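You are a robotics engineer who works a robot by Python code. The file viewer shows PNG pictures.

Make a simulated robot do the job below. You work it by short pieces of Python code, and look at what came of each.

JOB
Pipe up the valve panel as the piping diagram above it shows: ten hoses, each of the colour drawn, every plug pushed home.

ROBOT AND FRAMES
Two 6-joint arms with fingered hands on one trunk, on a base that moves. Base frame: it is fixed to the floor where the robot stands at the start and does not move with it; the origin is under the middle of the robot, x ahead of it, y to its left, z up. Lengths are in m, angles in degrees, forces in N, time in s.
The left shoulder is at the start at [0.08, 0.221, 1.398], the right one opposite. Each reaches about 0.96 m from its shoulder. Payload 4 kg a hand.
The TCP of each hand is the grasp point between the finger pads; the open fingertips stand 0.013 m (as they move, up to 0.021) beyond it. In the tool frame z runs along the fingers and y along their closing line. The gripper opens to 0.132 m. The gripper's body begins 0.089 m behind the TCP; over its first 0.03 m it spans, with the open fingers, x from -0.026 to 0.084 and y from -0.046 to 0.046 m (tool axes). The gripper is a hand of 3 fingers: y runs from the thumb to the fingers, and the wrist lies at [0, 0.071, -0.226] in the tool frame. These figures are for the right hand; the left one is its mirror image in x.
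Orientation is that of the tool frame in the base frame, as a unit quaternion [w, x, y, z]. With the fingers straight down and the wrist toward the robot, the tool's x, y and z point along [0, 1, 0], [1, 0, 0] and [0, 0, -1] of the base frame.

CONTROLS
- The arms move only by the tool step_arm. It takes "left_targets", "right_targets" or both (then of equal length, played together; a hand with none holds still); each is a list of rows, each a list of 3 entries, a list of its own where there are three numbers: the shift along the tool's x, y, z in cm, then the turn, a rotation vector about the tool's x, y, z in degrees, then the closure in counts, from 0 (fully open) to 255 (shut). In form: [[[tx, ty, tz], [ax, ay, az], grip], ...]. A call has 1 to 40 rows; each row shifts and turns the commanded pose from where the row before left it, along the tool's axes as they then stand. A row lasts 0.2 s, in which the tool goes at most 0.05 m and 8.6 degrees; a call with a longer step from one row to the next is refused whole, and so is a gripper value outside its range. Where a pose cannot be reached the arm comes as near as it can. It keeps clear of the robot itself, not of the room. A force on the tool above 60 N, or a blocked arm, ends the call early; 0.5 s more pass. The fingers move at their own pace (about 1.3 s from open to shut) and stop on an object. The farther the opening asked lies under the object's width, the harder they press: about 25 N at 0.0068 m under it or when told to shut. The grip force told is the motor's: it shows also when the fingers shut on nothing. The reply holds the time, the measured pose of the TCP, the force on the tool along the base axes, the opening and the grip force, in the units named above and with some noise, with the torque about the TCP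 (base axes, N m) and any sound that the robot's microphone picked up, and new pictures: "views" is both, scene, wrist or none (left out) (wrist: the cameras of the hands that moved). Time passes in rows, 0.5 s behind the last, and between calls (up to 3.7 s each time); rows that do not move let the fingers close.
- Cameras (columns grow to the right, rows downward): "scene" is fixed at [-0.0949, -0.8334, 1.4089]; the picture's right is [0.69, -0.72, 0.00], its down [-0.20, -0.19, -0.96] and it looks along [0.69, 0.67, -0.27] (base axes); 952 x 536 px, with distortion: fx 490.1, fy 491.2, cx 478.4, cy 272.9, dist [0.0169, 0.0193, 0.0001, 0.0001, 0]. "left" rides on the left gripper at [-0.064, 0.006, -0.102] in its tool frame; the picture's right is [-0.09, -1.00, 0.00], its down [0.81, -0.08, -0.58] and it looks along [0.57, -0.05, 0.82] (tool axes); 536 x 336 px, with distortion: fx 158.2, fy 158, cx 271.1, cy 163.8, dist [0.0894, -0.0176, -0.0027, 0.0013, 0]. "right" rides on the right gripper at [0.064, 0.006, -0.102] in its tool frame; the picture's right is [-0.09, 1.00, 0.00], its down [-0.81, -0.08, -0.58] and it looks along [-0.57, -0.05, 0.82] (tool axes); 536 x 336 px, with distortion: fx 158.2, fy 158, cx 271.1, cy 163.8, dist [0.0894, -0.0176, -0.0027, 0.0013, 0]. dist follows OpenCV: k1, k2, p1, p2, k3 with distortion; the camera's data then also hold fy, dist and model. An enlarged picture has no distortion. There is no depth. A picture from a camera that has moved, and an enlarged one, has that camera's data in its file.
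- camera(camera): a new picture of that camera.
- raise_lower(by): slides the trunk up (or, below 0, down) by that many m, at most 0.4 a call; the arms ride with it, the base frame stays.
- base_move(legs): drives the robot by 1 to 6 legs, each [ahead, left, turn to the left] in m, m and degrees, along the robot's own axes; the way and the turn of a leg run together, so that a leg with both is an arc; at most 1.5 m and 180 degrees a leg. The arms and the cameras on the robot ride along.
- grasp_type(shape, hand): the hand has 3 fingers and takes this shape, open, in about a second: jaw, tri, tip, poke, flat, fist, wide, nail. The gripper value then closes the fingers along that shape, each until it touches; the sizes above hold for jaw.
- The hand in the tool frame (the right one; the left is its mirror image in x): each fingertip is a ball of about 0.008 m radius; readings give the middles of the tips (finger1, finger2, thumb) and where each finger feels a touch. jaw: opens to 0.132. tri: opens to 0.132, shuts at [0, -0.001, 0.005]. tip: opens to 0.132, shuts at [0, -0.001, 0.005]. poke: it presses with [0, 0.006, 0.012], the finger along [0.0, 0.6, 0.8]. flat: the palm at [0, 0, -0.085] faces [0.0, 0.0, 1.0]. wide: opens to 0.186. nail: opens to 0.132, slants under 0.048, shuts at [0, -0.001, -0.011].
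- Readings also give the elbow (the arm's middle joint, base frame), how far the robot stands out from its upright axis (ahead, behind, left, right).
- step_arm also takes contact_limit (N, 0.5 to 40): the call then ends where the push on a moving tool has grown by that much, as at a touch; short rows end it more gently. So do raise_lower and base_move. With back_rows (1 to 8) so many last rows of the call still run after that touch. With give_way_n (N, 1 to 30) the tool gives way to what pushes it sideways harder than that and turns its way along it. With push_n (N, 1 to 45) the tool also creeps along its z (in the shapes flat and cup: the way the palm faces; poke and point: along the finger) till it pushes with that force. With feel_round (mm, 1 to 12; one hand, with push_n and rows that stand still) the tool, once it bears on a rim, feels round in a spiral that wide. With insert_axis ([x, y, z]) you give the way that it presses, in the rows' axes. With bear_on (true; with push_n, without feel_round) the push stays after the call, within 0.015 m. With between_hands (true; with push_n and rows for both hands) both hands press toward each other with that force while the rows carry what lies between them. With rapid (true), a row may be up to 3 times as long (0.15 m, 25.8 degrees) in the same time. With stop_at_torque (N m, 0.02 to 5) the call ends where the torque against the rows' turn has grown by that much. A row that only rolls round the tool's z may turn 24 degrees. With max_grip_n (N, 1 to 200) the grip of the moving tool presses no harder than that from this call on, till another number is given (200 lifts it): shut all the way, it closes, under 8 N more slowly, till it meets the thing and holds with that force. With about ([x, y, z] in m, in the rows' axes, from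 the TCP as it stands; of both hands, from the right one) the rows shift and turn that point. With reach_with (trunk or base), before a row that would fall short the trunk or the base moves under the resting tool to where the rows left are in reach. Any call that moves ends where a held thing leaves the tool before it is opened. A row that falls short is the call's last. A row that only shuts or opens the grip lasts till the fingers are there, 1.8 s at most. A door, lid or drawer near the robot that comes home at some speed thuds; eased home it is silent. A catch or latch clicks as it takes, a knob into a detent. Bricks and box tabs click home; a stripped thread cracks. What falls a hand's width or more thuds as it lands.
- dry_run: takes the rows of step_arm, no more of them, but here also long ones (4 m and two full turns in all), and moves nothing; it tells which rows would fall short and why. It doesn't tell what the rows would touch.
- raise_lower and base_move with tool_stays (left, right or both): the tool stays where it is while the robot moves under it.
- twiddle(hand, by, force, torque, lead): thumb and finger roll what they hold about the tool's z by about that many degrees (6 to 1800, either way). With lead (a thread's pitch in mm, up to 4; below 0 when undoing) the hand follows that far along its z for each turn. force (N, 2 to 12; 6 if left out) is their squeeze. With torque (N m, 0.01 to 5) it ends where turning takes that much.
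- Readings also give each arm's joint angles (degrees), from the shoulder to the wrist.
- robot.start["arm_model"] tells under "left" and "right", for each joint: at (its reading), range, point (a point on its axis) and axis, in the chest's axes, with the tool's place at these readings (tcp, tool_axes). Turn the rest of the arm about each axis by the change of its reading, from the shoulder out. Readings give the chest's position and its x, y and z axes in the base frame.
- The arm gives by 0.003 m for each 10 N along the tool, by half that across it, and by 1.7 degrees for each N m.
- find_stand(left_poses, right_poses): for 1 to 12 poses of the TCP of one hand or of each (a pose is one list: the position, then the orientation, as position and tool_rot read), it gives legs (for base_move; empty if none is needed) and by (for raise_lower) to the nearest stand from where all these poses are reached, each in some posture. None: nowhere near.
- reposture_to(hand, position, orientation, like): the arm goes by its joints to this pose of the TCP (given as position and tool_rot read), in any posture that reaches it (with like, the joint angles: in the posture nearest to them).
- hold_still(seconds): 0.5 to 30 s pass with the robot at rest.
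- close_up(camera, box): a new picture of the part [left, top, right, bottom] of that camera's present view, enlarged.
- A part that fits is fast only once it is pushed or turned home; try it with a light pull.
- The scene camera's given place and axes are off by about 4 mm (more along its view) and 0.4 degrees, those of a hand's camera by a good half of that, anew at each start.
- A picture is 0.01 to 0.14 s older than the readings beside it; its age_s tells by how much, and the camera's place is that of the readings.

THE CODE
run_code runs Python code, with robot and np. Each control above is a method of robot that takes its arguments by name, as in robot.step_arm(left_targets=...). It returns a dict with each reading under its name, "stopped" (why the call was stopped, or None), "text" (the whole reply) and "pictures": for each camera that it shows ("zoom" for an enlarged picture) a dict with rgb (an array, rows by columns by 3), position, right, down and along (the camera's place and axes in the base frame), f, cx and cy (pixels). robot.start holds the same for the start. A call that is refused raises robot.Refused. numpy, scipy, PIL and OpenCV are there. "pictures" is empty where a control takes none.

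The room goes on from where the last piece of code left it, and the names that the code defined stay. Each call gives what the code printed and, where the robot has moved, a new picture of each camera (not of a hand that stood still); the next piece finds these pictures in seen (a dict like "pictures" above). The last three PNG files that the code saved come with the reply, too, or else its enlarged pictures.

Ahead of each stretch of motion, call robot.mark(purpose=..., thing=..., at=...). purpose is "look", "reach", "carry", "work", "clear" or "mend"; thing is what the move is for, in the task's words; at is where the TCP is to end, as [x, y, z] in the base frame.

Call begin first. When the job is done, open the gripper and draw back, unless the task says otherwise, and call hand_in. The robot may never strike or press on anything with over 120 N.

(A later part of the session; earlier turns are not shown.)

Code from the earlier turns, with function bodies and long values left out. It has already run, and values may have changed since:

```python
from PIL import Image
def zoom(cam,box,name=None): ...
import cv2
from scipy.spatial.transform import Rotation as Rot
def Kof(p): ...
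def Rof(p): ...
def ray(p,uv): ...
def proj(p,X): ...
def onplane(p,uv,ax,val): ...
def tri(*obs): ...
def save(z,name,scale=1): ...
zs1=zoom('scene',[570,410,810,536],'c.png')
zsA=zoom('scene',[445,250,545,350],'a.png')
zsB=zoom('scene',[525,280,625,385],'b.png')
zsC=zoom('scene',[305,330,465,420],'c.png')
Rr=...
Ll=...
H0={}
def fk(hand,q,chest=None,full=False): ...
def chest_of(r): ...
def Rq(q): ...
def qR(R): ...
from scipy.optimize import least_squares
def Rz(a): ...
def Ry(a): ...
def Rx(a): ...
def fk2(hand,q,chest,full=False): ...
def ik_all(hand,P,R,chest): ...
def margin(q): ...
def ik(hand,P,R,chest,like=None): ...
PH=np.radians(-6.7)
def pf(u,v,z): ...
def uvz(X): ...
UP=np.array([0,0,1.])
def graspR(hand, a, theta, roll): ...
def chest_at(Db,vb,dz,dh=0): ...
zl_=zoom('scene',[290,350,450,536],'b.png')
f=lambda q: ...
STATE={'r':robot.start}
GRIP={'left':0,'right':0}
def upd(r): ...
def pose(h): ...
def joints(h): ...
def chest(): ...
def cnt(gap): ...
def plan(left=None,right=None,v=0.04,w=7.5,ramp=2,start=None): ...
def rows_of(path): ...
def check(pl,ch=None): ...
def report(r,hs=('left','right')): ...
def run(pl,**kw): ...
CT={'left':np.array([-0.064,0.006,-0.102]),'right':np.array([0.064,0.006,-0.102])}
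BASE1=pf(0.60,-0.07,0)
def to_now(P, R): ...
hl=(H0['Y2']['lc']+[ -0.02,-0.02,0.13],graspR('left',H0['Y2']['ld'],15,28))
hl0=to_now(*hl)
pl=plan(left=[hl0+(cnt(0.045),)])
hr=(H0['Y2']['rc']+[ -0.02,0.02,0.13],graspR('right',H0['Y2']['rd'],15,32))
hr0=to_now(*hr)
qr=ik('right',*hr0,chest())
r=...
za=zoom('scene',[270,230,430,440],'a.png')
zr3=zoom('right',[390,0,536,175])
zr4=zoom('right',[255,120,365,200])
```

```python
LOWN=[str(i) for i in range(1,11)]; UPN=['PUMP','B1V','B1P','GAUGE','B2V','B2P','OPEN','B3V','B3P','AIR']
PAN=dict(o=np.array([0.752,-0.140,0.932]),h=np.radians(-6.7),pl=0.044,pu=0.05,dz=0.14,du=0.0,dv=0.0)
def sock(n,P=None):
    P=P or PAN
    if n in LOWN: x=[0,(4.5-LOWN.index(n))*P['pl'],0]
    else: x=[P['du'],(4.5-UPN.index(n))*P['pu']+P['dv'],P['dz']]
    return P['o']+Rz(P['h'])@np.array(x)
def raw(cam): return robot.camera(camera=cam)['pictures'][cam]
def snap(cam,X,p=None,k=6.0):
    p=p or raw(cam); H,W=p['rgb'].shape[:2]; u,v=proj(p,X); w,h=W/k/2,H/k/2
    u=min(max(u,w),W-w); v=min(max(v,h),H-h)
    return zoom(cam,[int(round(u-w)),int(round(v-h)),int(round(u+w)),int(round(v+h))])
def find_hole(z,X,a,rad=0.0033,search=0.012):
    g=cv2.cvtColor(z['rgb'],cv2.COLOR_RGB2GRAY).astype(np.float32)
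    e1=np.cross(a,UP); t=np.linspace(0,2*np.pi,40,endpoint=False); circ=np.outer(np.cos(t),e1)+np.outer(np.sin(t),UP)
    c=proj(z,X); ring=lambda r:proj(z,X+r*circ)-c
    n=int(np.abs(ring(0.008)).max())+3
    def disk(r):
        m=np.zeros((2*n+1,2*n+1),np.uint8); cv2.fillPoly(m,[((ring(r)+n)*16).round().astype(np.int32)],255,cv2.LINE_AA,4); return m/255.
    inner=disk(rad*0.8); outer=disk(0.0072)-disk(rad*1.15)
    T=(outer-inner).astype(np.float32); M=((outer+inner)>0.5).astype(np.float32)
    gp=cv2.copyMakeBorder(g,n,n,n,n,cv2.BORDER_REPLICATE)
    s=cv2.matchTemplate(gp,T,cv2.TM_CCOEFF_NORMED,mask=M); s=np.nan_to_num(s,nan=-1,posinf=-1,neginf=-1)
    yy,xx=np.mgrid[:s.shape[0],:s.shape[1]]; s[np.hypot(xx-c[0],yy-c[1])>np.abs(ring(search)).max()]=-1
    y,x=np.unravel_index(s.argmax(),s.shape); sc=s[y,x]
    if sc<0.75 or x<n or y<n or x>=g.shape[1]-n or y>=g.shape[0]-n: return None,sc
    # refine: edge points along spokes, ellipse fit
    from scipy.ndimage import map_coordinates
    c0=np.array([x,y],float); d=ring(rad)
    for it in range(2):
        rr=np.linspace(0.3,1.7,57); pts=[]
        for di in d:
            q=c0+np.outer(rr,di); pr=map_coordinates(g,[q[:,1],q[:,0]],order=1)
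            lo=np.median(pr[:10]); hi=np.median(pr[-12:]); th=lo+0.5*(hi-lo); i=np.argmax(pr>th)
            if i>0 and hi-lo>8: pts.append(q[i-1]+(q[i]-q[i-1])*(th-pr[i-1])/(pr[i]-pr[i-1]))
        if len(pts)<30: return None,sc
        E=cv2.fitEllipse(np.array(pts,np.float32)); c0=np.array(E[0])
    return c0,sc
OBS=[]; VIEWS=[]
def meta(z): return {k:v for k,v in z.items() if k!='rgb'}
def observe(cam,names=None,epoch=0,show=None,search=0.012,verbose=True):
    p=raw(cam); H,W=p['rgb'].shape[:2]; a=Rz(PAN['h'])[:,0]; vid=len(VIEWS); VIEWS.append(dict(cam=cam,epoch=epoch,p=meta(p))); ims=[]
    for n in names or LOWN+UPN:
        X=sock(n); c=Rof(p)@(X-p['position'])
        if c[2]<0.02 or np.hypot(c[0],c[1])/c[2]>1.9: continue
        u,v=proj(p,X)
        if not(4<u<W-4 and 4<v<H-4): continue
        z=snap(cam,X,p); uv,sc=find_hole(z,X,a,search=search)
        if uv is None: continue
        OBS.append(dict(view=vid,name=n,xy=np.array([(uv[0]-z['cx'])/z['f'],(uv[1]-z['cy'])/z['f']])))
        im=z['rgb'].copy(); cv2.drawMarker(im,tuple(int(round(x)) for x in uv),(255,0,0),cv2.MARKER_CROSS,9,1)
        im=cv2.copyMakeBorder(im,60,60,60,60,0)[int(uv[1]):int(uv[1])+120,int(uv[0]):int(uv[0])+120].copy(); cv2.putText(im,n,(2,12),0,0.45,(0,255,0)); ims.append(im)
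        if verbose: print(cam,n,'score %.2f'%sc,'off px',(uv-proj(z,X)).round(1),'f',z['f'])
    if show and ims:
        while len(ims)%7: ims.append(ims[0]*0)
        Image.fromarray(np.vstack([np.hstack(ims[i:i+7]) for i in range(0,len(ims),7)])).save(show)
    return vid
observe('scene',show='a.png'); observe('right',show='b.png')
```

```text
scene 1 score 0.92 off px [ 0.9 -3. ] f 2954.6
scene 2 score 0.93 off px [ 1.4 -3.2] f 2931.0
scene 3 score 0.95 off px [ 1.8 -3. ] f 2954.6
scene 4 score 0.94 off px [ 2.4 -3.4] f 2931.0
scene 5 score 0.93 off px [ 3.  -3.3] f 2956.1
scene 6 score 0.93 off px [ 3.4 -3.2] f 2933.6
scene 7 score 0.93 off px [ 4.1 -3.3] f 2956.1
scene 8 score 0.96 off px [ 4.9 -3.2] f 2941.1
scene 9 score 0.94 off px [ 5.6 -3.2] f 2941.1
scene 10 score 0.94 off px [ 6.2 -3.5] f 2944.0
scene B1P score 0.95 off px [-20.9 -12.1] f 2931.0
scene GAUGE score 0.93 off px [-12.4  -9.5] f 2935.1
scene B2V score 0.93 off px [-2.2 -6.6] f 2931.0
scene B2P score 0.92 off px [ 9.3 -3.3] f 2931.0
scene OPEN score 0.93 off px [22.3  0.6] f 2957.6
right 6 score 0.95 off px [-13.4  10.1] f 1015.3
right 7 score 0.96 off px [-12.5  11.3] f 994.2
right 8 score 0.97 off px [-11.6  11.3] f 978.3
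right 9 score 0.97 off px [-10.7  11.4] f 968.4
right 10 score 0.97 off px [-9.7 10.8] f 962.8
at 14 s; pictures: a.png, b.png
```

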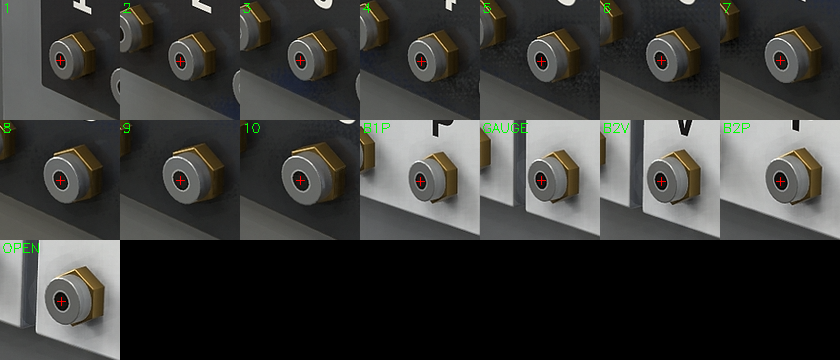

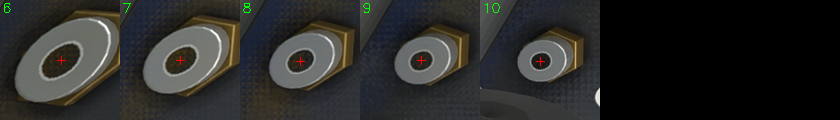

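```python
PK=['h','pl','pu','dz','du','dv']
CAL={c:np.zeros(6) for c in('scene','left','right')}; EP={0:np.zeros(3)}; VN={}
def corr(p,cam,epoch=0,cal=None,ep=None,vn=None):
    # corrected camera (position, rows of axes) in the frame of epoch 0
    cal=CAL[cam] if cal is None else cal; R=Rof(p); U,_,Vt=np.linalg.svd(R); R=U@Vt
    o=p['position']+R.T@cal[:3]; R=Rot.from_rotvec(cal[3:]).as_matrix()@R
    if vn is not None: o=o+vn[:3]; R=R@Rot.from_rotvec(vn[3:]).as_matrix()
    if cam!='scene':
        e=EP.get(epoch,np.zeros(3)) if ep is None else ep; Q=Rz(e[2]); c=np.array([0.6,-0.1,0]); o=Q@(o-c)+c+[e[0],e[1],0]; R=R@Q.T
    return o,R
PT={}   # free points
def bundle(verbose=True):
    eps=sorted({v['epoch'] for v in VIEWS if v['epoch']}); vs=sorted({o['view'] for o in OBS if VIEWS[o['view']]['cam']!='scene'}); pts=sorted(PT)
    x0=np.r_[PAN['o'],[PAN[k] for k in PK],CAL['scene'],CAL['left'],CAL['right'],np.ravel([EP.get(e,np.zeros(3)) for e in eps]),np.ravel([VN.get(v,np.zeros(6)) for v in vs]),np.ravel([PT[k] for k in pts])]
    def unpack(x):
        P=dict(o=x[:3],**dict(zip(PK,x[3:9]))); cal=dict(scene=x[9:15],left=x[15:21],right=x[21:27]); i=27
        ep={0:np.zeros(3)}; ep.update({e:x[i+3*j:i+3*j+3] for j,e in enumerate(eps)}); i+=3*len(eps)
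        vn={v:x[i+6*j:i+6*j+6] for j,v in enumerate(vs)}; i+=6*len(vs)
        return P,cal,ep,vn,{k:x[i+3*j:i+3*j+3] for j,k in enumerate(pts)}
    used=sorted({o['view'] for o in OBS})
    def res(x):
        P,cal,ep,vn,pt=unpack(x); pt=dict(pt); pt.update({n:sock(n,P) for n in LOWN+UPN}); out=[]
        cams={i:corr(VIEWS[i]['p'],VIEWS[i]['cam'],0,cal[VIEWS[i]['cam']],ep[VIEWS[i]['epoch']],vn.get(i)) for i in used}
        for o in OBS:
            c,R=cams[o['view']]; y=R@(pt[o['name']]-c); sg=o.get('sg',0.00015 if VIEWS[o['view']]['cam']=='scene' else 0.0007*(1+o['xy']@o['xy']))
            out.append((y[:2]/y[2]-o['xy'])/sg)
        out+= [cal['scene']/np.r_[0.004,0.004,0.006,[0.007]*3],cal['left']/np.r_[[0.002]*3,[0.004]*3],cal['right']/np.r_[[0.002]*3,[0.004]*3],[P['du']/0.01,P['dv']/0.01]]
        out+=[ep[e]/[0.01,0.01,0.01] for e in eps]+[vn[v]/np.r_[[0.0008]*3,[0.0008]*3] for v in vs]
        return np.concatenate(out)
    s=least_squares(res,x0,x_scale=0.001,loss='soft_l1',f_scale=2.5,max_nfev=30); P,cal,ep,vn,pt=unpack(s.x)
    PAN.update(P); CAL.update(cal); EP.update(ep); VN.update(vn); PT.update(pt)
    sd=np.sqrt(np.diag(np.linalg.inv(s.jac.T@s.jac)))
    if verbose:
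        rr=s.fun[:2*len(OBS)]; print('rms',rr.std().round(2),'max',np.abs(rr).max().round(1),'o',P['o'],'+-',sd[:3],'h %.2f +-%.2f'%(np.degrees(P['h']),np.degrees(sd[3])),{k:round(P[k],5) for k in PK[1:]})
        for c in cal: print(c,(cal[c][:3]*1000).round(1),np.degrees(cal[c][3:]).round(2))
        for e in eps: print('epoch',e,(ep[e][:2]*1000).round(1),np.degrees(ep[e][2]).round(2))
def fix(z,cam,epoch=0,view=None):
    o,R=corr(z,cam,epoch,vn=VN.get(view)); q=dict(z); q.update(position=o,right=R[0],down=R[1],along=R[2]); return q
bundle()
def observe(cam,names=None,epoch=0,show=None,search=0.012,verbose=False):
    p=raw(cam); pc=fix(p,cam,epoch); H,W=p['rgb'].shape[:2]; a=Rz(PAN['h'])[:,0]; vid=len(VIEWS); VIEWS.append(dict(cam=cam,epoch=epoch,p=meta(p))); ims=[];got=[]
    for n in names or LOWN+UPN:
        X=sock(n); c=Rof(pc)@(X-pc['position'])
        if c[2]<0.02 or np.hypot(c[0],c[1])/c[2]>1.9: continue
        u,v=proj(pc,X)
        if not(4<u<W-4 and 4<v<H-4): continue
        z=snap(cam,X,pc,k=6.0 if c[2]>0.13 else 4.0); zc=fix(z,cam,epoch); uv,sc=find_hole(zc,X,a,search=search)
        if uv is None: continue
        OBS.append(dict(view=vid,name=n,xy=np.array([(uv[0]-z['cx'])/z['f'],(uv[1]-z['cy'])/z['f']]))); got.append(n)
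        im=z['rgb'].copy(); cv2.drawMarker(im,tuple(int(round(x)) for x in uv),(255,0,0),cv2.MARKER_CROSS,9,1)
        im=cv2.copyMakeBorder(im,60,60,60,60,0)[int(uv[1]):int(uv[1])+120,int(uv[0]):int(uv[0])+120].copy(); cv2.putText(im,n,(2,12),0,0.45,(0,255,0)); ims.append(im)
        if verbose: print(cam,n,'score %.2f'%sc,'off px',(uv-proj(zc,X)).round(1),'f',z['f'])
    if show and ims:
        while len(ims)%7: ims.append(ims[0]*0)
        Image.fromarray(np.vstack([np.hstack(ims[i:i+7]) for i in range(0,len(ims),7)])).save(show)
    print(cam,'view',vid,got); return vid
OBS.clear(); VIEWS.clear(); VN.clear()
observe('scene',show='a.png'); observe('right',show='b.png'); bundle()
```

```text
rms 0.2 max 0.5 o [ 0.741  -0.1404  0.9338] +- [0.0063 0.0028 0.0032] h -6.28 +-0.37 {'pl': np.float64(0.0439), 'pu': np.float64(0.05582), 'dz': np.float64(0.13991), 'du': np.float64(0.00021), 'dv': np.float64(-0.0002)}
scene [-1.6  0.5 -1.3] [ 0.11  0.31 -0.06]
left [-0. -0. -0.] [ 0.  0. -0.]
right [ 0.4 -0.   0.2] [-0.02  0.   -0.03]
scene view 0 ['1', '2', '3', '4', '5', '6', '7', '8', '9', '10', 'PUMP', 'B1V', 'B1P', 'GAUGE', 'B2V', 'B2P', 'OPEN', 'B3V', 'B3P', 'AIR']
right view 1 ['6', '7', '8', '9', '10', 'B3V', 'B3P', 'AIR']
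rms 0.23 max 0.5 o [ 0.7406 -0.1404  0.934 ] +- [0.0054 0.0027 0.0031] h -6.28 +-0.28 {'pl': np.float64(0.04389), 'pu': np.float64(0.05584), 'dz': np.float64(0.1398), 'du': np.float64(0.00028), 'dv': np.float64(-0.0003)}
scene [-1.2  0.6 -1.1] [ 0.1   0.33 -0.09]
left [-0. -0.  0.] [-0. -0.  0.]
right [ 0.3 -0.   0.1] [-0.03  0.01 -0.06]
at 14 s; pictures: a.png, b.png
```

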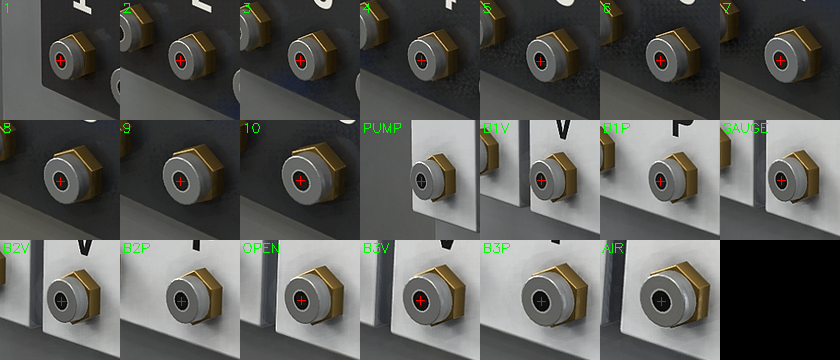

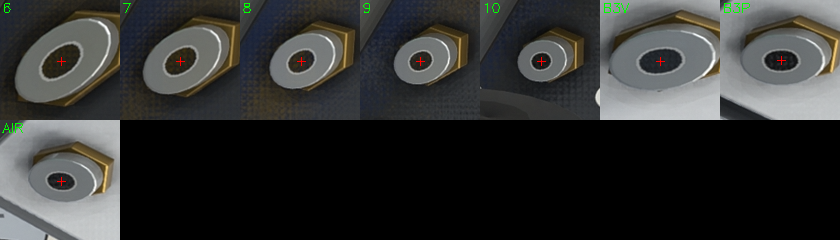

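```python
import inspect
NOM=dict(pl=0.044,pu=0.056,dz=0.14,du=0,dv=0)
def bundle(verbose=True):
    eps=sorted({v['epoch'] for v in VIEWS if v['epoch']}); vs=sorted({o['view'] for o in OBS if VIEWS[o['view']]['cam']!='scene'}); pts=sorted(PT)
    x0=np.r_[PAN['o'],[PAN[k] for k in PK],CAL['scene'],CAL['left'],CAL['right'],np.ravel([EP.get(e,np.zeros(3)) for e in eps]),np.ravel([VN.get(v,np.zeros(6)) for v in vs]),np.ravel([PT[k] for k in pts])]
    def unpack(x):
        P=dict(o=x[:3],**dict(zip(PK,x[3:9]))); cal=dict(scene=x[9:15],left=x[15:21],right=x[21:27]); i=27
        ep={0:np.zeros(3)}; ep.update({e:x[i+3*j:i+3*j+3] for j,e in enumerate(eps)}); i+=3*len(eps)
        vn={v:x[i+6*j:i+6*j+6] for j,v in enumerate(vs)}; i+=6*len(vs)
        return P,cal,ep,vn,{k:x[i+3*j:i+3*j+3] for j,k in enumerate(pts)}
    used=sorted({o['view'] for o in OBS}); grp={i:[o for o in OBS if o['view']==i] for i in used}
    XY={i:np.array([o['xy'] for o in g]) for i,g in grp.items()}
    SG={i:np.array([o.get('sg',0.0001 if VIEWS[i]['cam']=='scene' else 0.0005*(1+o['xy']@o['xy'])) for o in g])[:,None] for i,g in grp.items()}
    def res(x):
        P,cal,ep,vn,pt=unpack(x); pt=dict(pt); pt.update({n:sock(n,P) for n in LOWN+UPN}); out=[]
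        for i in used:
            c,R=corr(VIEWS[i]['p'],VIEWS[i]['cam'],0,cal[VIEWS[i]['cam']],ep[VIEWS[i]['epoch']],vn.get(i))
            y=(np.array([pt[o['name']] for o in grp[i]])-c)@R.T; out.append(((y[:,:2]/y[:,2:]-XY[i])/SG[i]).ravel())
        out+= [cal['scene']/np.r_[0.004,0.004,0.006,[0.007]*3],cal['left']/np.r_[[0.002]*3,[0.004]*3],cal['right']/np.r_[[0.002]*3,[0.004]*3],[(P[k]-v)/0.00002 for k,v in NOM.items()]]
        out+=[ep[e]/[0.01,0.01,0.01] for e in eps]+[vn[v]/np.r_[[0.0008]*3,[0.0008]*3] for v in vs]
        return np.concatenate(out)
    s=least_squares(res,x0,x_scale=0.001,loss='soft_l1',f_scale=2.5,max_nfev=30); P,cal,ep,vn,pt=unpack(s.x)
    PAN.update(P); CAL.update(cal); EP.update(ep); VN.update(vn); PT.update(pt)
    sd=np.sqrt(np.diag(np.linalg.inv(s.jac.T@s.jac)))
    if verbose:
        rr=s.fun[:2*len(OBS)]; print('rms',rr.std().round(2),'max',np.abs(rr).max().round(1),'o',P['o'],'+-',sd[:3],'h %.2f +-%.2f'%(np.degrees(P['h']),np.degrees(sd[3])))
        for j,c in enumerate(cal): print(c,(cal[c][:3]*1000).round(1),np.degrees(cal[c][3:]).round(2),'+-',(sd[9+6*j:12+6*j]*1000).round(1))
        for e in eps: print('epoch',e,(ep[e][:2]*1000).round(1),np.degrees(ep[e][2]).round(2))
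        print('view noise mm',{v:(vn[v][:3]*1000).round(1).tolist() for v in vs[-4:]})
bundle()
PO=PAN['o']*[1,1,0]; PH=PAN['h']; A=Rz(PH)[:,0]
fer=dict(B4=(209,331),Y3=(311,463),Y2=(430,267),B3=(567,245),B2=(589,373),K2=(710,134),K1=(724,279),B1=(902,65))
for k,uv in fer.items():
    print(k,tri((fix(Rr[k][0],'scene'),Rr[k][1]),(fix(zr4,'right',0,1),np.array(uv)/2)))
# block depth and plate
fs=lambda z:fix(z,'scene')
def on_u(p,uv,u):
    o,d=ray(p,uv); t=(uvz(o)[0]-u)/(d@A); return o+t*d
def on_v(p,uv,v):
    o,d=ray(p,uv); L=Rz(PH)[:,1]; t=(v-uvz(o)[1])/(d@L); return o+t*d
for u in(-0.01,-0.012,-0.015):
    a_=uvz(on_u(fs(zsB),(596,377),u)); b_=uvz(on_u(fs(zsA),(292,260),u)); print(u,'lower block top R',a_,'top L',b_,'bottom R',uvz(on_u(fs(zsB),(584,531),u)),'back',uvz(on_v(fs(zsB),(637,358),a_[1])))
    a_=uvz(on_u(fs(zsB),(711,237),u)); print('   AIR bottom R',a_,'top',uvz(on_u(fs(zsB),(728,38),u)),'back',uvz(on_v(fs(zsB),(752,221),a_[1])),'PUMP bottom L',uvz(on_u(fs(zsA),(233,100),u)))
for zt in(0.84,0.844,0.85): print(zt,uvz(onplane(fs(zsA),(260,440),2,zt)),uvz(onplane(fs(zs1),(250,57),2,zt)))
```

```text
rms 0.34 max 0.8 o [ 0.7416 -0.1401  0.9345] +- [0.0025 0.0027 0.0024] h -6.22 +-0.22
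scene [-1.1  2.8 -3.6] [-0.05  0.35  0.1 ] +- [3.3 2.4 2.7]
left [ 0. -0.  0.] [ 0. -0. -0.] +- [2. 2. 2.]
right [ 0.8 -0.1 -0.3] [-0.02 -0.   -0.07] +- [1.9 1.9 1.9]
view noise mm {1: [0.1, 0.0, 0.1]}
B4 (array([ 0.3737, -0.3177,  0.8597]), [0.0002, 0.0002])
Y3 (array([ 0.4012, -0.3975,  0.8597]), [0.0005, 0.0005])
Y2 (array([ 0.4456, -0.3411,  0.8595]), [0.0001, 0.0001])
B3 (array([ 0.5001, -0.3664,  0.8594]), [0.0003, 0.0003])
B2 (array([ 0.5219, -0.4444,  0.8594]), [0.0004, 0.0004])
K2 (array([ 0.559 , -0.3545,  0.8589]), [0.0001, 0.0001])
K1 (array([ 0.5891, -0.4403,  0.8586]), [0.0002, 0.0002])
B1 (array([ 0.6572, -0.3763,  0.8588]), [0.0004, 0.0004])
-0.01 lower block top R [-0.01   -0.2327  0.9813] top L [-0.01    0.2246  0.9804] bottom R [-0.01   -0.2323  0.9135] back [-0.0365 -0.2327  0.9817]
   AIR bottom R [-0.01   -0.2793  1.0551] top [-0.01   -0.2795  1.1331] back [-0.0364 -0.2793  1.0549] PUMP bottom L [-0.01    0.273   1.0542]
-0.012 lower block top R [-0.012  -0.2313  0.9802] top L [-0.012   0.2272  0.9793] bottom R [-0.012  -0.2308  0.9122] back [-0.0386 -0.2313  0.9806]
   AIR bottom R [-0.012  -0.278   1.0542] top [-0.012  -0.2782  1.1324] back [-0.0384 -0.278   1.054 ] PUMP bottom L [-0.012   0.2757  1.0533]
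-0.015 lower block top R [-0.015  -0.2291  0.9785] top L [-0.015   0.2311  0.9776] bottom R [-0.015  -0.2287  0.9103] back [-0.0417 -0.2291  0.979 ]
   AIR bottom R [-0.015  -0.2761  1.0528] top [-0.015  -0.2762  1.1314] back [-0.0415 -0.2761  1.0526] PUMP bottom L [-0.015   0.2798  1.0519]
0.84 [-0.0577  0.318   0.84  ] [-0.0605 -0.2899  0.84  ]
0.844 [-0.0519  0.3103  0.844 ] [-0.0547 -0.2934  0.844 ]
0.85 [-0.0433  0.2986  0.85  ] [-0.046  -0.2986  0.85  ]
at 14 s; pictures: none, as the robot has not moved
```

```python
ZT=0.850; ZP=0.859
for k,(p,f_,b,t) in Rr.items():
    p=fs(p); F=onplane(p,f_,2,ZP);B=onplane(p,b,2,ZP);T=onplane(p,t,2,ZP) if t else B+(B-F)*0.5
    d=(T-F)/np.linalg.norm(T-F)
    lf,lc,lt=[onplane(fs(zsC),u,2,ZP) for u in Ll[k]]; dl=(lt-lf)/np.linalg.norm(lt-lf)
    H0[k]=dict(rc=B-d*0.015,rd=d,lc=lc,ld=dl); print(k,'R',uvz(H0[k]['rc'])[:2],'L',uvz(lc)[:2])
c=uvz(onplane(fs(zsC),(41,249),2,ZT)); print('corner',c)
for uf in(0.355,0.345,0.335,0.325):
    a_=uvz(on_u(fs(zl_),(395,400),uf)); b_=uvz(on_u(fs(zl_),(414,400),uf)); print(uf,a_,b_,uvz(on_v(fs(zl_),(453,400),b_[1])))
```

```text
Y1 R [ 0.0188 -0.2398] L [0.0321 0.2472]
B1 R [ 0.0579 -0.262 ] L [0.0765 0.2246]
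K1 R [ 0.1197 -0.3319] L [0.1131 0.1534]
K2 R [ 0.159  -0.2509] L [0.1373 0.2353]
B2 R [ 0.1852 -0.3447] L [0.1846 0.1411]
B3 R [ 0.2153 -0.269 ] L [0.2145 0.2175]
Y2 R [ 0.2719 -0.2496] L [0.2849 0.2366]
Y3 R [ 0.3095 -0.3105] L [0.2422 0.1685]
B4 R [ 0.347  -0.2341] L [0.3237 0.2515]
corner [0.3777 0.3201 0.85  ]
0.355 [0.355  0.2494 0.5474] [0.355  0.2076 0.5737] [0.3203 0.2076 0.5556]
0.345 [0.345  0.2749 0.5261] [0.345  0.2321 0.5531] [0.3094 0.2321 0.5346]
0.335 [0.335  0.3004 0.5049] [0.335  0.2565 0.5325] [0.2985 0.2565 0.5135]
0.325 [0.325  0.3258 0.4837] [0.325  0.281  0.5119] [0.2877 0.281  0.4925]
at 14 s; pictures: none, as the robot has not moved
```

```python
def leg_to(X,hd,r=None):
    x,y,h=(r or STATE['r'])['robot x, y, heading']; t=(hd-h); d=np.array([X[0]-x,X[1]-y,0])
    tr=np.radians(t); k=1 if abs(tr)<1e-6 else (tr/2)/np.sin(tr/2)
    l=Rz(-np.radians(h)-tr/2)@d*k; return [round(float(l[0]),4),round(float(l[1]),4),round(float(t),2)]
BASE1=pf(0.60,-0.07,0); lg=leg_to(BASE1,np.degrees(PH)); print(BASE1,lg)
robot.mark(purpose='reach',thing='yellow hose',at=(H0['Y2']['lc']+[0,0,0.125]).tolist())
r=upd(robot.base_move(legs=[lg])); print(r['text'])
```

```text
[ 0.1375 -0.1447  0.    ] [0.1438, -0.1394, -6.22]
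clock: 16.6
left_position: [0.4675, 0.1073, 0.9836]
left_tool_rot: [0.089, 0.682, 0.679, 0.256]
left_contact_force: [-0.2, -0.2, 0.2]
left_moment: [0.03, 0.02, 0.0]
left_finger_gap: 0.0444
left_grasp_force: 0.0
left_shape: jaw
left_fingertips: [[-0.0122, 0.03, 0.0056], [0.0122, 0.0315, 0.0061], [0.0, -0.031, 0.004]]
left_joint angles: [3.4, -31.1, 0.0, 124.8, -12.1, -106.0, 5.1]
left_elbow: [0.0766, 0.0675, 1.2213]
right_position: [0.4294, -0.3413, 0.9824]
right_tool_rot: [0.286, 0.73, 0.614, 0.091]
right_contact_force: [-0.2, 0.4, 0.1]
right_moment: [0.01, -0.02, -0.02]
right_finger_gap: 0.132
right_grasp_force: 0.1
right_shape: jaw
right_fingertips: [[0.0121, 0.0741, 0.0044], [-0.0126, 0.0735, 0.0057], [0.0003, -0.0751, 0.0028]]
right_joint angles: [-34.3, -26.3, 0.0, 121.4, -4.8, -108.7, 41.5]
right_elbow: [0.0766, -0.4379, 1.2144]
trunk travel left (down, up): [-0.819, 0.021]
robot x, y, heading: [0.1402, -0.1483, -6.2]
stands out: [0.392, 0.29, 0.315, 0.369]
chest position: [0.1378, -0.1513, 1.567]
chest axes: [[0.9942, -0.1078, -0.0013], [0.1078, 0.9942, 0.0011], [0.0012, -0.0012, 1.0]]
at 17 s; pictures: scene, right, left
```

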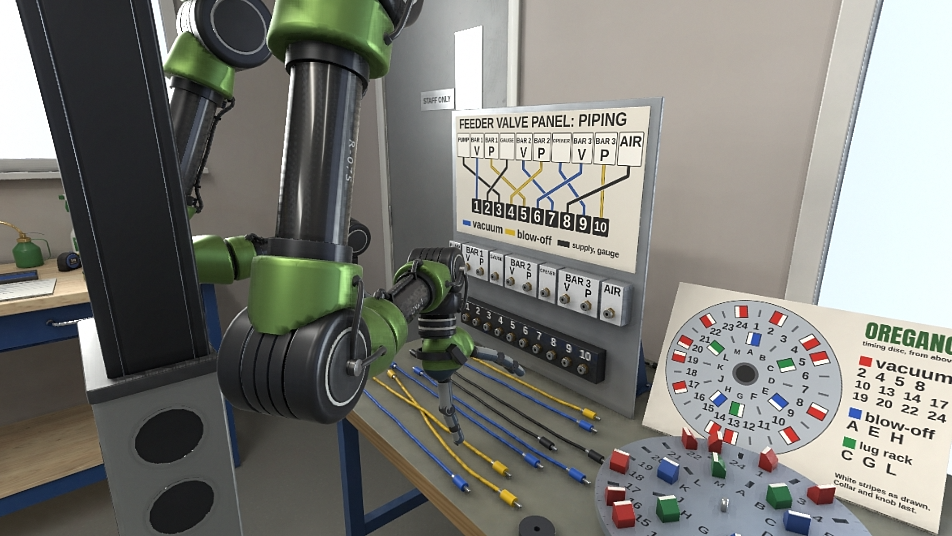

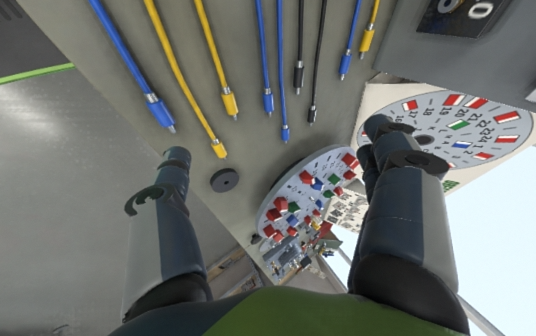

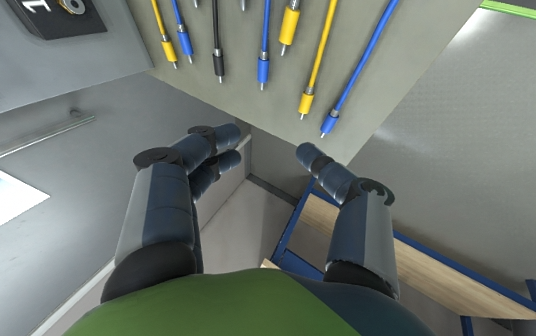

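```python
EPN=0
observe('left'); observe('right')
zL=snap('left',H0['Y2']['lc'],k=6); zR=snap('right',H0['Y2']['rc'],k=6); zS=snap('scene',H0['Y2']['rc'],k=12)
save(zL,'a.png',2); save(zR,'b.png',2); save(zS,'c.png')
for z,c,X in((zL,'left',H0['Y2']['lc']),(zR,'right',H0['Y2']['rc']),(zS,'scene',H0['Y2']['rc'])): print(z['f'],z['cx'],z['cy'],proj(fix(z,c),X))
```

```text
left view 2 []
right view 3 []
964.2 61.4 531.8 [270.1205 165.2297]
962.8 505.8 525.8 [262.8832 162.8949]
5909.9 258.2 -2088.4 [516.5936 248.7504]
at 17 s; pictures: a.png, b.png, c.png
```

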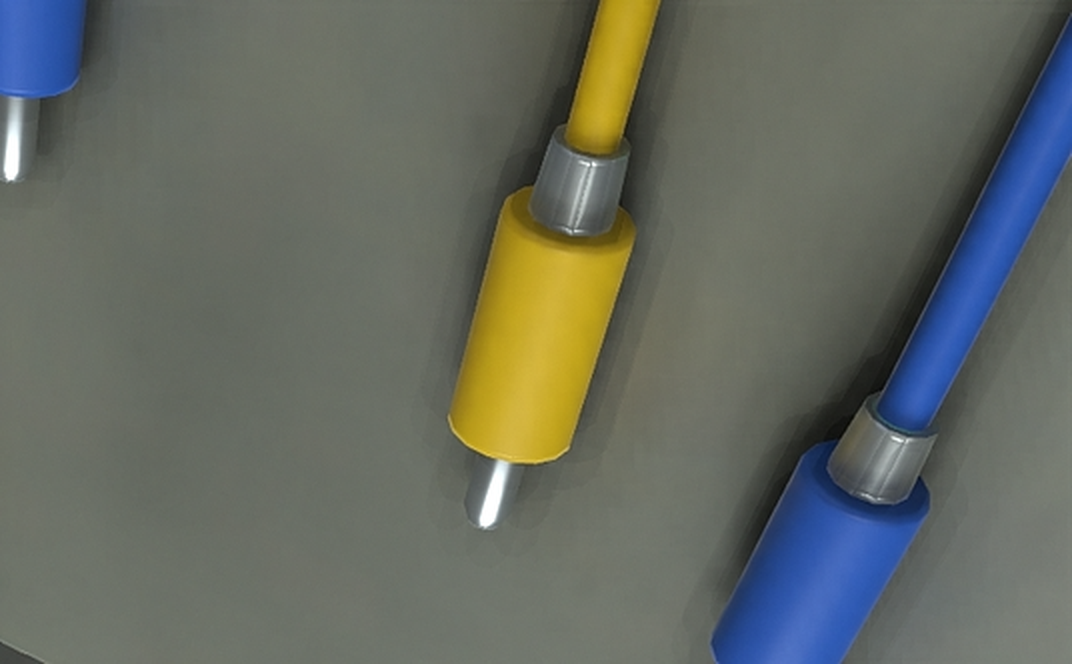

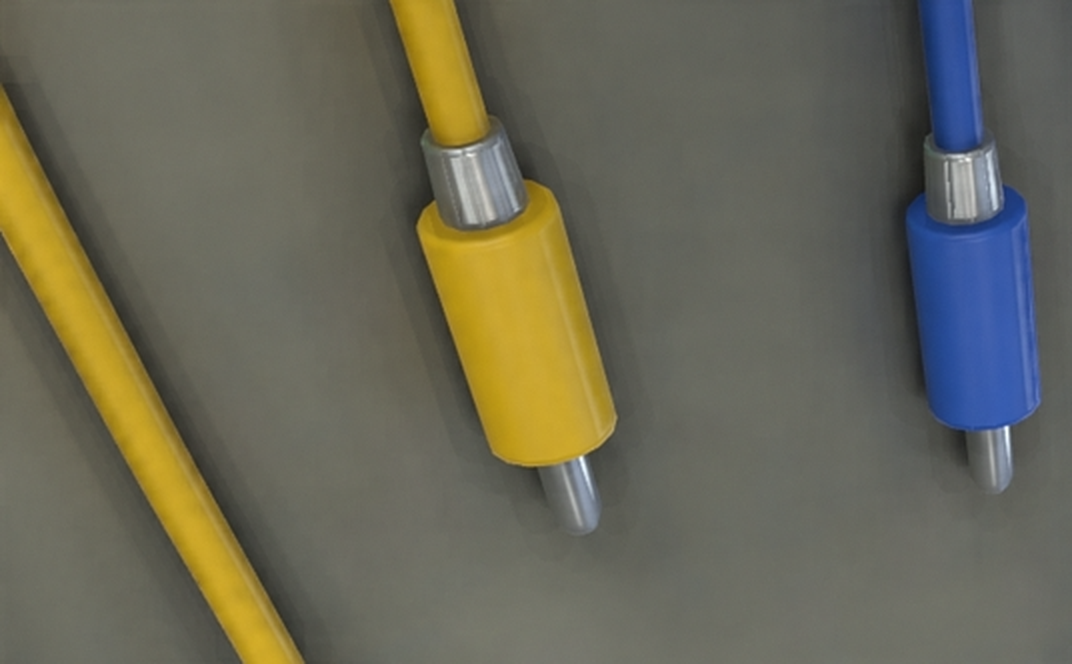

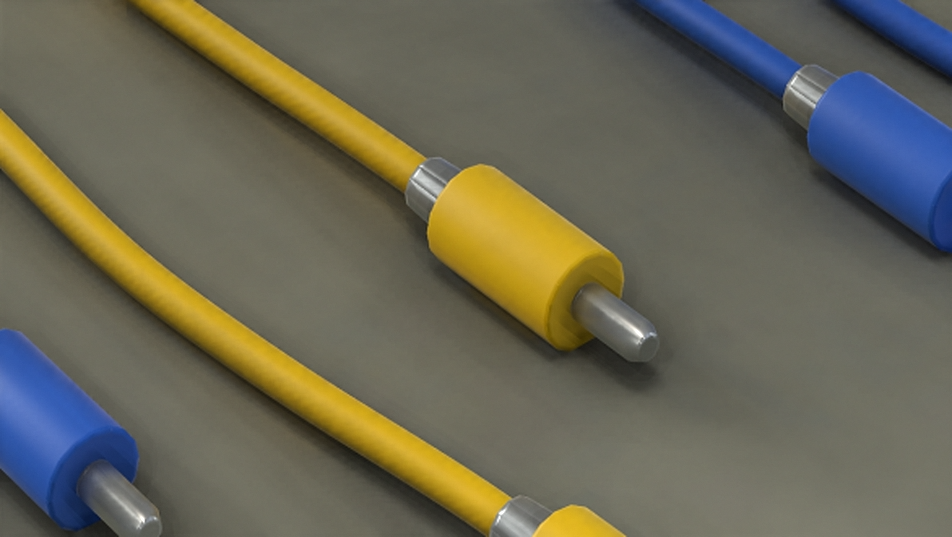

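```python
from scipy.ndimage import map_coordinates, gaussian_filter
PLUG=dict(r=0.0085,L=0.030)
def pproj(z,X):
    c=(np.atleast_2d(X)-z['position'])@Rof(z).T; return c[:,:2]/c[:,2:]*z['f']+[z['cx'],z['cy']]
def colmap(z,col):
    a=gaussian_filter(z['rgb'].astype(float),(0.8,0.8,0)); R_,G_,B_=a[...,0],a[...,1],a[...,2]; s=a.sum(2)+20
    if col=='Y': return (R_-B_)/s/0.30
    if col=='B': return (B_-R_)/s/0.33
    return 1-(a.mean(2)-35)/50
def outline(z,C,d,r,L,n=14):
    # 3D points on the visible outline (two rulings and the far arcs)
    o=z['position']-C; op=o-(o@d)*d; D=np.linalg.norm(op); e1=op/D; e2=np.cross(d,e1); al=np.arccos(r/D); ch=0.0005
    P=[];kind=[]
    for sg in(1,-1):
        for t in np.linspace(-L/2+0.002,L/2-0.002,n): P.append(C+t*d+r*(np.cos(al)*e1+sg*np.sin(al)*e2)); kind.append((0,sg))
    for end in(1,-1):
        facing=(o@d)*end>L/2
        angs=np.linspace(al+0.2,2*np.pi-al-0.2,n) if facing else np.linspace(-al+0.2,al-0.2,n)
        for a_ in angs: P.append(C+end*(L/2-ch*0.3)*d+(r-ch*0.3)*(np.cos(a_)*e1+np.sin(a_)*e2)); kind.append((1,end))
    uv=pproj(z,np.array(P)); cc=pproj(z,C)[0]; N=[]
    for i in range(4):
        t=np.gradient(uv[i*n:(i+1)*n],axis=0); nn=np.c_[t[:,1],-t[:,0]]; nn/=np.linalg.norm(nn,axis=1)[:,None]
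        nn*=np.sign(((uv[i*n:(i+1)*n]-cc)*nn).sum(1))[:,None]; N.append(nn)
    return uv,np.vstack(N)
def dvec(az,el): return np.array([np.cos(az)*np.cos(el),np.sin(az)*np.cos(el),np.sin(el)])
def fit_plug(zs,col,C,d,zfix=None,free=False,search=0.003,prior=None,show=None,elsd=0.02,mask=None):
    maps=[colmap(z,col) for z in zs]; d0=d/np.linalg.norm(d); b1=np.cross(d0,UP if abs(d0[2])<0.9 else [1,0,0]); b1/=np.linalg.norm(b1); b2=np.cross(b1,d0)
    x=np.r_[C,0,0,PLUG['r'],PLUG['L']]; C0=np.array(C)
    D=lambda x:(d0+x[3]*b1+x[4]*b2)/np.linalg.norm(d0+x[3]*b1+x[4]*b2)
    for sr in(search,search*0.6,0.0012,0.0008,0.0006):
        E=[]
        for z,m in zip(zs,maps):
            uv,N=outline(z,x[:3],D(x),x[5],x[6]); px=z['f']/((x[:3]-z['position'])@z['along']); w=max(3,sr*px); t=np.arange(-w-3,w+3.01,0.5); e=[]
            for i,(p,nv) in enumerate(zip(uv,N)):
                q=p+np.outer(t,nv)
                if q.min()<1 or q[:,0].max()>m.shape[1]-2 or q[:,1].max()>m.shape[0]-2: continue
                pr=np.clip(map_coordinates(m,[q[:,1],q[:,0]],order=1),-0.3,1.3); g=pr[:-8]-pr[8:]; j=int(np.argmax(g*(pr[:-8]>0.45)))
                if g[j]<(0.25 if col!='K' else 0.2) or pr[j]<0.45 or j==0 or j==len(g)-1: continue
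                den=g[j-1]-2*g[j]+g[j+1]; off=0.5*(g[j-1]-g[j+1])/den if den<0 else 0
                e.append((i,p+(t[j+4]+0.5*np.clip(off,-1,1))*nv))
            E.append(e)
        def res(x):
            out=[]
            for z,e in zip(zs,E):
                if not e: continue
                uv,N=outline(z,x[:3],D(x),x[5],x[6]); ii=[a for a,b in e]; out.append(((np.array([b for a,b in e])-uv[ii])*N[ii]).sum(1)/0.7)
            if zfix is not None: out.append([(x[2]-zfix)/0.0002,D(x)[2]/elsd])
            out.append((x[:3]-C0)/0.01); out.append(x[3:5]/0.4)
            if prior is not None: out.append(prior(x[:3],D(x)))
            out.append([(x[5]-PLUG['r'])/(0.002 if free else 1e-6),(x[6]-PLUG['L'])/(0.005 if free else 1e-6)])
            return np.concatenate(out)
        ne=sum(len(e) for e in E)
        s=least_squares(res,x,x_scale=np.r_[[0.001]*3,0.02,0.02,0.0003,0.001],loss=lambda q:np.where(np.arange(len(q))<ne,np.array([2*(np.sqrt(1+q)-1),(1+q)**-0.5,-0.5*(1+q)**-1.5]),np.array([q,np.ones_like(q),np.zeros_like(q)])),f_scale=1.0,max_nfev=25); x=s.x
    sd=np.sqrt(np.diag(np.linalg.pinv(s.jac.T@s.jac))); ims=[]
    for z,e in zip(zs,E):
        im=cv2.resize(z['rgb'],None,fx=2,fy=2,interpolation=cv2.INTER_CUBIC) if z['rgb'].shape[1]<700 else z['rgb'].copy(); k=im.shape[1]/z['rgb'].shape[1]
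        T=lambda p:tuple(int(round((a+0.5)*k-0.5)) for a in p)
        for p in outline(z,x[:3],D(x),x[5],x[6],n=24)[0]: cv2.circle(im,T(p),1,(255,0,255),-1)
        for a,b in e: cv2.circle(im,T(b),2,(0,255,0),1)
        cv2.drawMarker(im,T(pproj(z,x[:3]+D(x)*(x[6]/2+PLUG.get('pin',0.014)))[0]),(255,0,0),cv2.MARKER_CROSS,10,1); ims.append(im)
    if show:
        for im,nm in zip(ims,show):
            if nm: Image.fromarray(im).save(nm)
    return dict(C=x[:3],d=D(x),r=x[5],L=x[6],rms=float(np.sqrt(np.mean(s.fun[:ne]**2))*0.7) if ne else 99,n=ne,sd=sd,ims=ims)
for z,c,s_,nm in((zL,'left','l','a.png'),(zR,'right','r','b.png'),(zS,'scene','r','c.png')):
    F=fit_plug([fix(z,c)],'Y',H0['Y2'][s_+'c'],H0['Y2'][s_+'d'],zfix=ZP,free=True,show=[nm],elsd=0.05); print(c,{k:v for k,v in F.items() if k!='ims'})
F=fit_plug([fix(zR,'right'),fs(zS)],'Y',H0['Y2']['rc'],H0['Y2']['rd'],free=True); print({k:v for k,v in F.items() if k!='ims'})
print(np.linalg.norm(onplane(fs(zS),(652,349),2,F['C'][2])-F['C']))
```

```text
left {'C': array([0.4844, 0.1256, 0.859 ]), 'd': array([ 0.0851,  0.996 , -0.0268]), 'r': np.float64(0.007161453919548704), 'L': np.float64(0.0255168710744666), 'rms': 0.2483924044506821, 'n': 49, 'sd': array([0.0001, 0.0001, 0.0002, 0.0076, 0.0272, 0.    , 0.0002])}
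right {'C': array([ 0.4437, -0.3584,  0.859 ]), 'd': array([-0.092 , -0.9956, -0.0201]), 'r': np.float64(0.007372858359864934), 'L': np.float64(0.02594386819406504), 'rms': 0.28689777281941936, 'n': 50, 'sd': array([0.0001, 0.0001, 0.0002, 0.0081, 0.0254, 0.    , 0.0002])}
scene {'C': array([ 0.444 , -0.3605,  0.859 ]), 'd': array([-0.0767, -0.9968, -0.0223]), 'r': np.float64(0.007315600253664286), 'L': np.float64(0.025626263760962012), 'rms': 0.7449581500227579, 'n': 52, 'sd': array([0.0002, 0.0002, 0.0002, 0.0159, 0.0182, 0.    , 0.0002])}
{'C': array([ 0.4434, -0.3609,  0.8595]), 'd': array([-0.0787, -0.9966, -0.0245]), 'r': np.float64(0.00734834683126979), 'L': np.float64(0.025504780756003417), 'rms': 1.8203898882832963, 'n': 86, 'sd': array([0.0001, 0.0001, 0.0001, 0.0084, 0.0108, 0.    , 0.0001])}
0.02616862373342115
at 17 s; pictures: a.png, b.png, c.png
```

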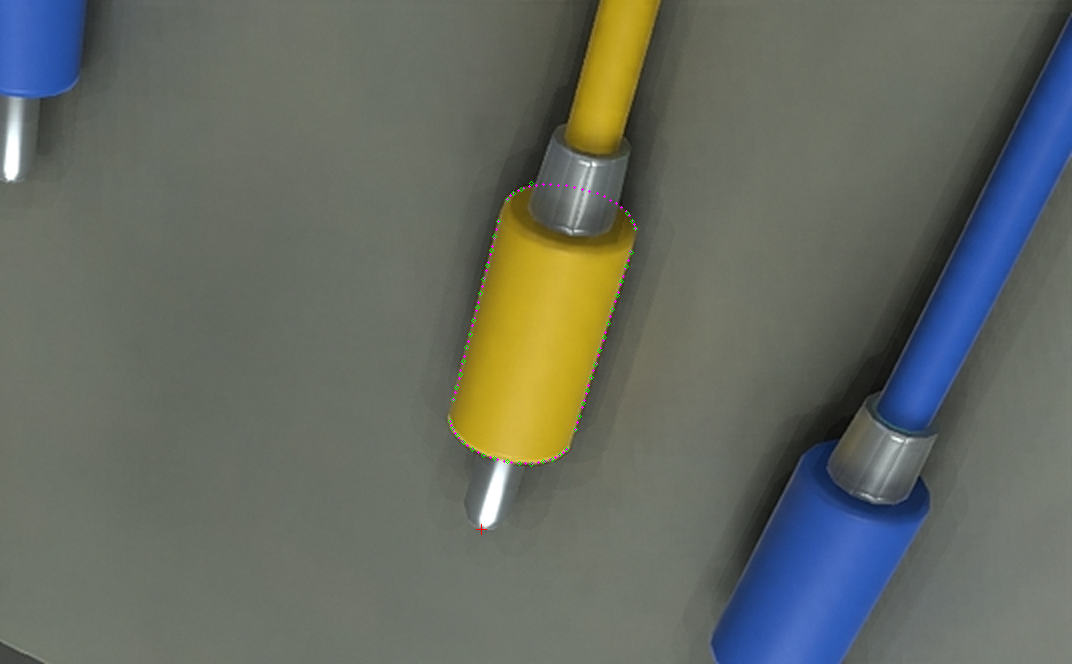

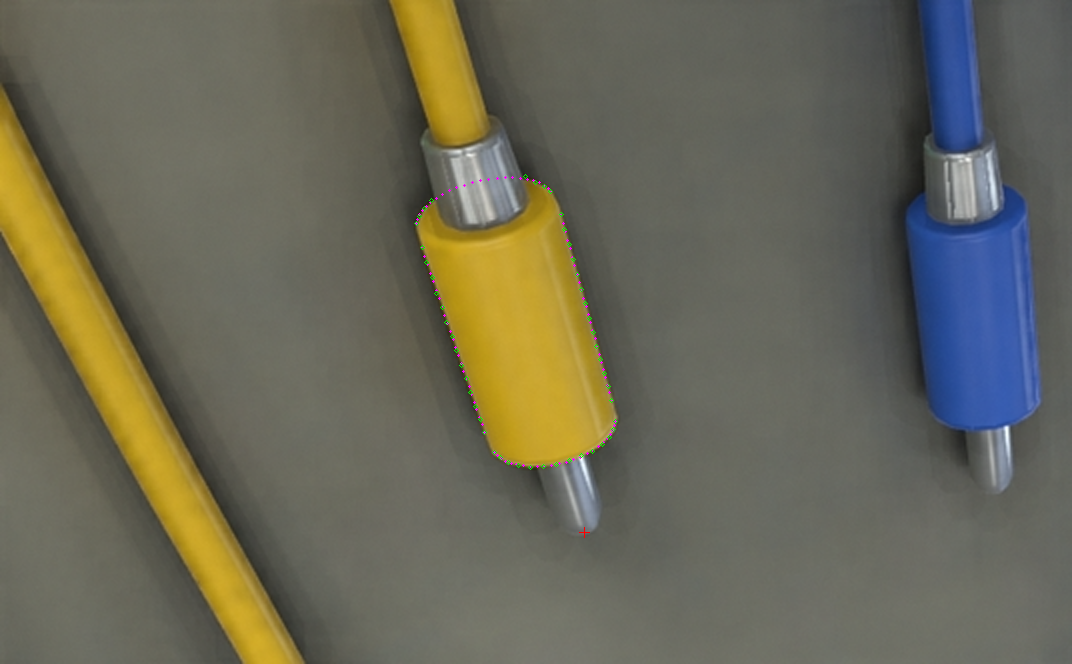

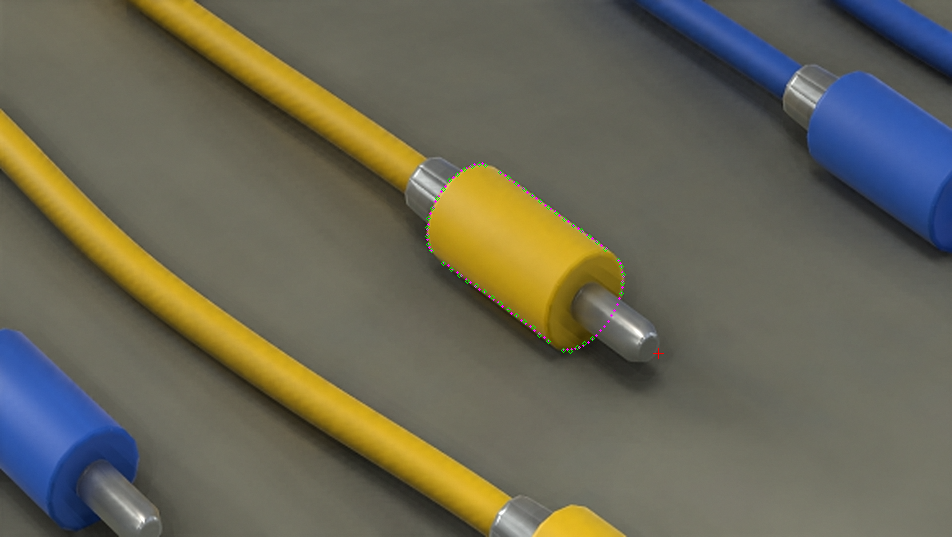

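```python
PLUG.update(r=0.00735,L=0.0258,pin=0.0128)
for uv in((637,174),(620,160),(637,152),(637,196),(620,178),(655,178)):
    print(uv,(uvz(on_u(fs(zsB),uv,0))-uvz(sock('AIR')))*1000)
def orth(M): U,_,Vt=np.linalg.svd(M); return U@Vt
CR={'right':orth(np.array([[-0.0922,0.9957,-0.0007],[-0.8148,-0.0758,-0.5746],[-0.5722,-0.0523,0.8185]]))}
CR['left']=orth(np.array([[-0.0922,-0.9957,0.0007],[0.8148,-0.0758,-0.5746],[0.5722,-0.0523,0.8185]]))
def tool_from_cam(h,p):
    R=orth(Rof(p)).T@CR[h]; return p['position']-R@CT[h],R
EST={};VAR={}
def fuse(h,r,pred=None,pv=1.0):
    P1=np.array(r[h+'_position']); P2,R=tool_from_cam(h,raw(h)); m=(P1+P2)/2; mv=0.0008**2/2
    R=Rot.from_matrix([R,R,Rq(r[h+'_tool_rot'])]).mean().as_matrix()
    if pred is None or np.linalg.norm(pred-m)>0.003: EST[h]=(m,R); VAR[h]=mv
    else: k=pv/(pv+mv); EST[h]=(pred+k*(m-pred),R); VAR[h]=pv*(1-k)
def pose(h): return EST[h]
def resync(r=None):
    r=r or STATE['r']
    for h in('left','right'): fuse(h,r)
def report(r,hs=('left','right')):
    extra=[l for l in r['text'].split('\n') if l.split(':')[0] not in KEYS]
    print('t',r['clock'],'stopped',r['stopped'],'chest z',r['chest position'][2],extra)
    for h in hs: print(' ',h,'uvz',uvz(EST[h][0]),'F',r[h+'_contact_force'],'M',r[h+'_moment'],'gap',r[h+'_finger_gap'],'gf',r[h+'_grasp_force'],'q',r[h+'_joint angles'])
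KEYS={l.split(':')[0] for l in robot.start['text'].split('\n')}
def run(pl,hold=0,**kw):
    rows={h:rows_of(p)+[[[0,0,0],[0,0,0],int(p[-1][2])]]*hold for h,p in pl.items()}; n=len(next(iter(rows.values())))
    for i in range(0,n,40):
        r=upd(robot.step_arm(**{h+'_targets':x[i:i+40] for h,x in rows.items()},**kw))
        for h in rows: GRIP[h]=rows[h][min(i+39,n-1)][2]
        if r['stopped']: break
    for h in('left','right'):
        if h in pl:
            p=pl[h]; dist=np.linalg.norm(p[-1][0]-p[0][0])+0.2*Rot.from_matrix(p[0][1].T@p[-1][1]).magnitude()
            fuse(h,r,None if (r['stopped'] or 'push_n' in kw) else p[-1][0],VAR[h]+(0.006*dist)**2+0.0002**2)
        else: fuse(h,r,EST[h][0],VAR[h]+0.0004**2)
    report(r,list(pl))
    for h,p in pl.items():
        P,R=pose(h); print('  err',h,((P-p[-1][0])*1000).round(1),'mm %.2f deg'%np.degrees(Rot.from_matrix(R.T@p[-1][1]).magnitude()))
    return r
def hfix(z,h):
    # picture with the camera placed by the filtered tool pose and the mount correction
    P,R=pose(h); q=dict(z); Rc=CR[h]@R.T; q.update(position=P+R@CT[h],right=Rc[0],down=Rc[1],along=Rc[2]); return fix(q,h)
resync()
def see_plug(h,col,C,d,zfix=None,k=5,show=None,**kw):
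    p=hfix(raw(h),h); z=hfix(snap(h,C,p,k=k),h)
    F=fit_plug([z],col,C,d,zfix=zfix,show=[show],**kw); P,R=pose(h); F['Ct']=R.T@(F['C']-P); F['dt']=R.T@F['d']
    print(h,'plug uvz',uvz(F['C']),'az %.1f el %.1f'%(np.degrees(np.arctan2(F['d'][1],F['d'][0])-PH),np.degrees(np.arcsin(F['d'][2]))),'moved',((F['C']-C)*1000).round(1),'tool',(F['Ct']*1000).round(1),F['dt'].round(3),'rms %.2f n %d'%(F['rms'],F['n']),'r %.2f L %.1f'%(F['r']*1e3,F['L']*1e3))
    return F
ZP=0.8585; ZT=0.851
def flat(d): d=np.array([d[0],d[1],0.]); return d/np.linalg.norm(d)
TIPS={'left':np.array([[-0.0122,0.0155,0.0055],[0.0122,0.0155,0.0058],[0,-0.0165,0.004]]),'right':np.array([[0.0122,0.0155,0.0055],[-0.0122,0.0155,0.0058],[0,-0.0165,0.004]])}
def grasp_pose(h,C,d,theta=10,lean=8,gap=0.03,back=0.0035,clear=0.0005,yaw=0):
    d=flat(d); R=graspR(h,Rz(np.radians(yaw))@d,theta,lean); T=TIPS[h]@R.T
    To=(TIPS[h]+np.outer([1,1,-1],[0,(gap-0.015)/2,0]))@R.T
    mid=(T[0]+T[1])/4+T[2]/2; P=C-d*back-mid; P[2]=ZT+0.008+clear-min(T[:,2].min(),To[:,2].min())
    return P,R
FL=see_plug('left','Y',H0['Y2']['lc'],H0['Y2']['ld'],zfix=ZP,k=6); FR=see_plug('right','Y',H0['Y2']['rc'],H0['Y2']['rd'],zfix=ZP,k=6)
gl=grasp_pose('left',FL['C'],FL['d']); gr=grasp_pose('right',FR['C'],FR['d'])
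for h,g in(('left',gl),('right',gr)): print(g[0],(g[0]+TIPS[h]@g[1].T)[:,2]-ZP,ik(h,*g,chest()))
pl=plan(left=[(gl[0]+[0,0,0.022],gl[1],cnt(0.03))],right=[(gr[0]+[0,0,0.022],gr[1],cnt(0.03))],v=0.02,w=4); check(pl)
print(robot.dry_run(left_targets=rows_of(pl['left']),right_targets=rows_of(pl['right']))['text'])
```

```text
(637, 174) [0.0005 0.3015 0.0747]
(620, 160) [0.0005 8.3631 3.4176]
(637, 152) [0.0005 1.0324 8.6916]
(637, 196) [ 0.0005 -0.4321 -8.5748]
(620, 178) [ 0.0005  7.7723 -3.6895]
(655, 178) [ 0.0005 -7.7756  0.7965]
left plug uvz [0.2841 0.2361 0.8581] az 90.8 el -3.3 moved [ 0.7 -0.6 -0.9] tool [-12.6 -44.8 119.8] [ 0.948 -0.005  0.318] rms 0.76 n 49 r 7.35 L 25.8
right plug uvz [ 0.2719 -0.2495  0.8586] az -89.4 el -0.1 moved [-0.   0.1 -0.4] tool [ 13.7 -51.3 114.9] [-0.966 -0.     0.257] rms 0.33 n 50 r 7.35 L 25.8
[0.4842 0.121  0.8667] [0.0029 0.0068 0.002 ] [   9.7321  -12.8154    0.       92.9689  -13.1553 -110.6647   -6.0056]
[ 0.4445 -0.3544  0.8667] [0.0029 0.0068 0.002 ] [ -17.3707   -9.7542    0.       90.3186    1.5649 -113.6994   21.2559]
left rows 9 min margin 1 at 7 jump 4 end q [  10.  -14.    0.   97.  -14. -114.   -7.]
right rows 9 min margin -2 at 7 jump 4 end q [ -17.  -11.    0.   95.    2. -117.   21.]
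right hand would fall short: row 7 (row 7: joint 5 at its end (1 is at the shoulder); short by 0.005 m and 2.0 degrees; no clear posture reaches the last pose from here; it does with the base 0.1 m ahead and 0.0 to the left; it does with the tool turned by [9.0, -11.0, 3.0] degrees about the base axes; with reach_with the robot looks for a place from which the rows are in reach)
left fingertips at the last pose, as now bent (base frame): [[0.514, 0.108, 0.885], [0.516, 0.132, 0.889], [0.454, 0.125, 0.88]]
right fingertips at the last pose, as now bent (base frame): [[0.519, -0.349, 0.893], [0.516, -0.373, 0.897], [0.371, -0.347, 0.875]]
at 17 s; pictures: scene, 110_zoom.png, 112_zoom.png
```

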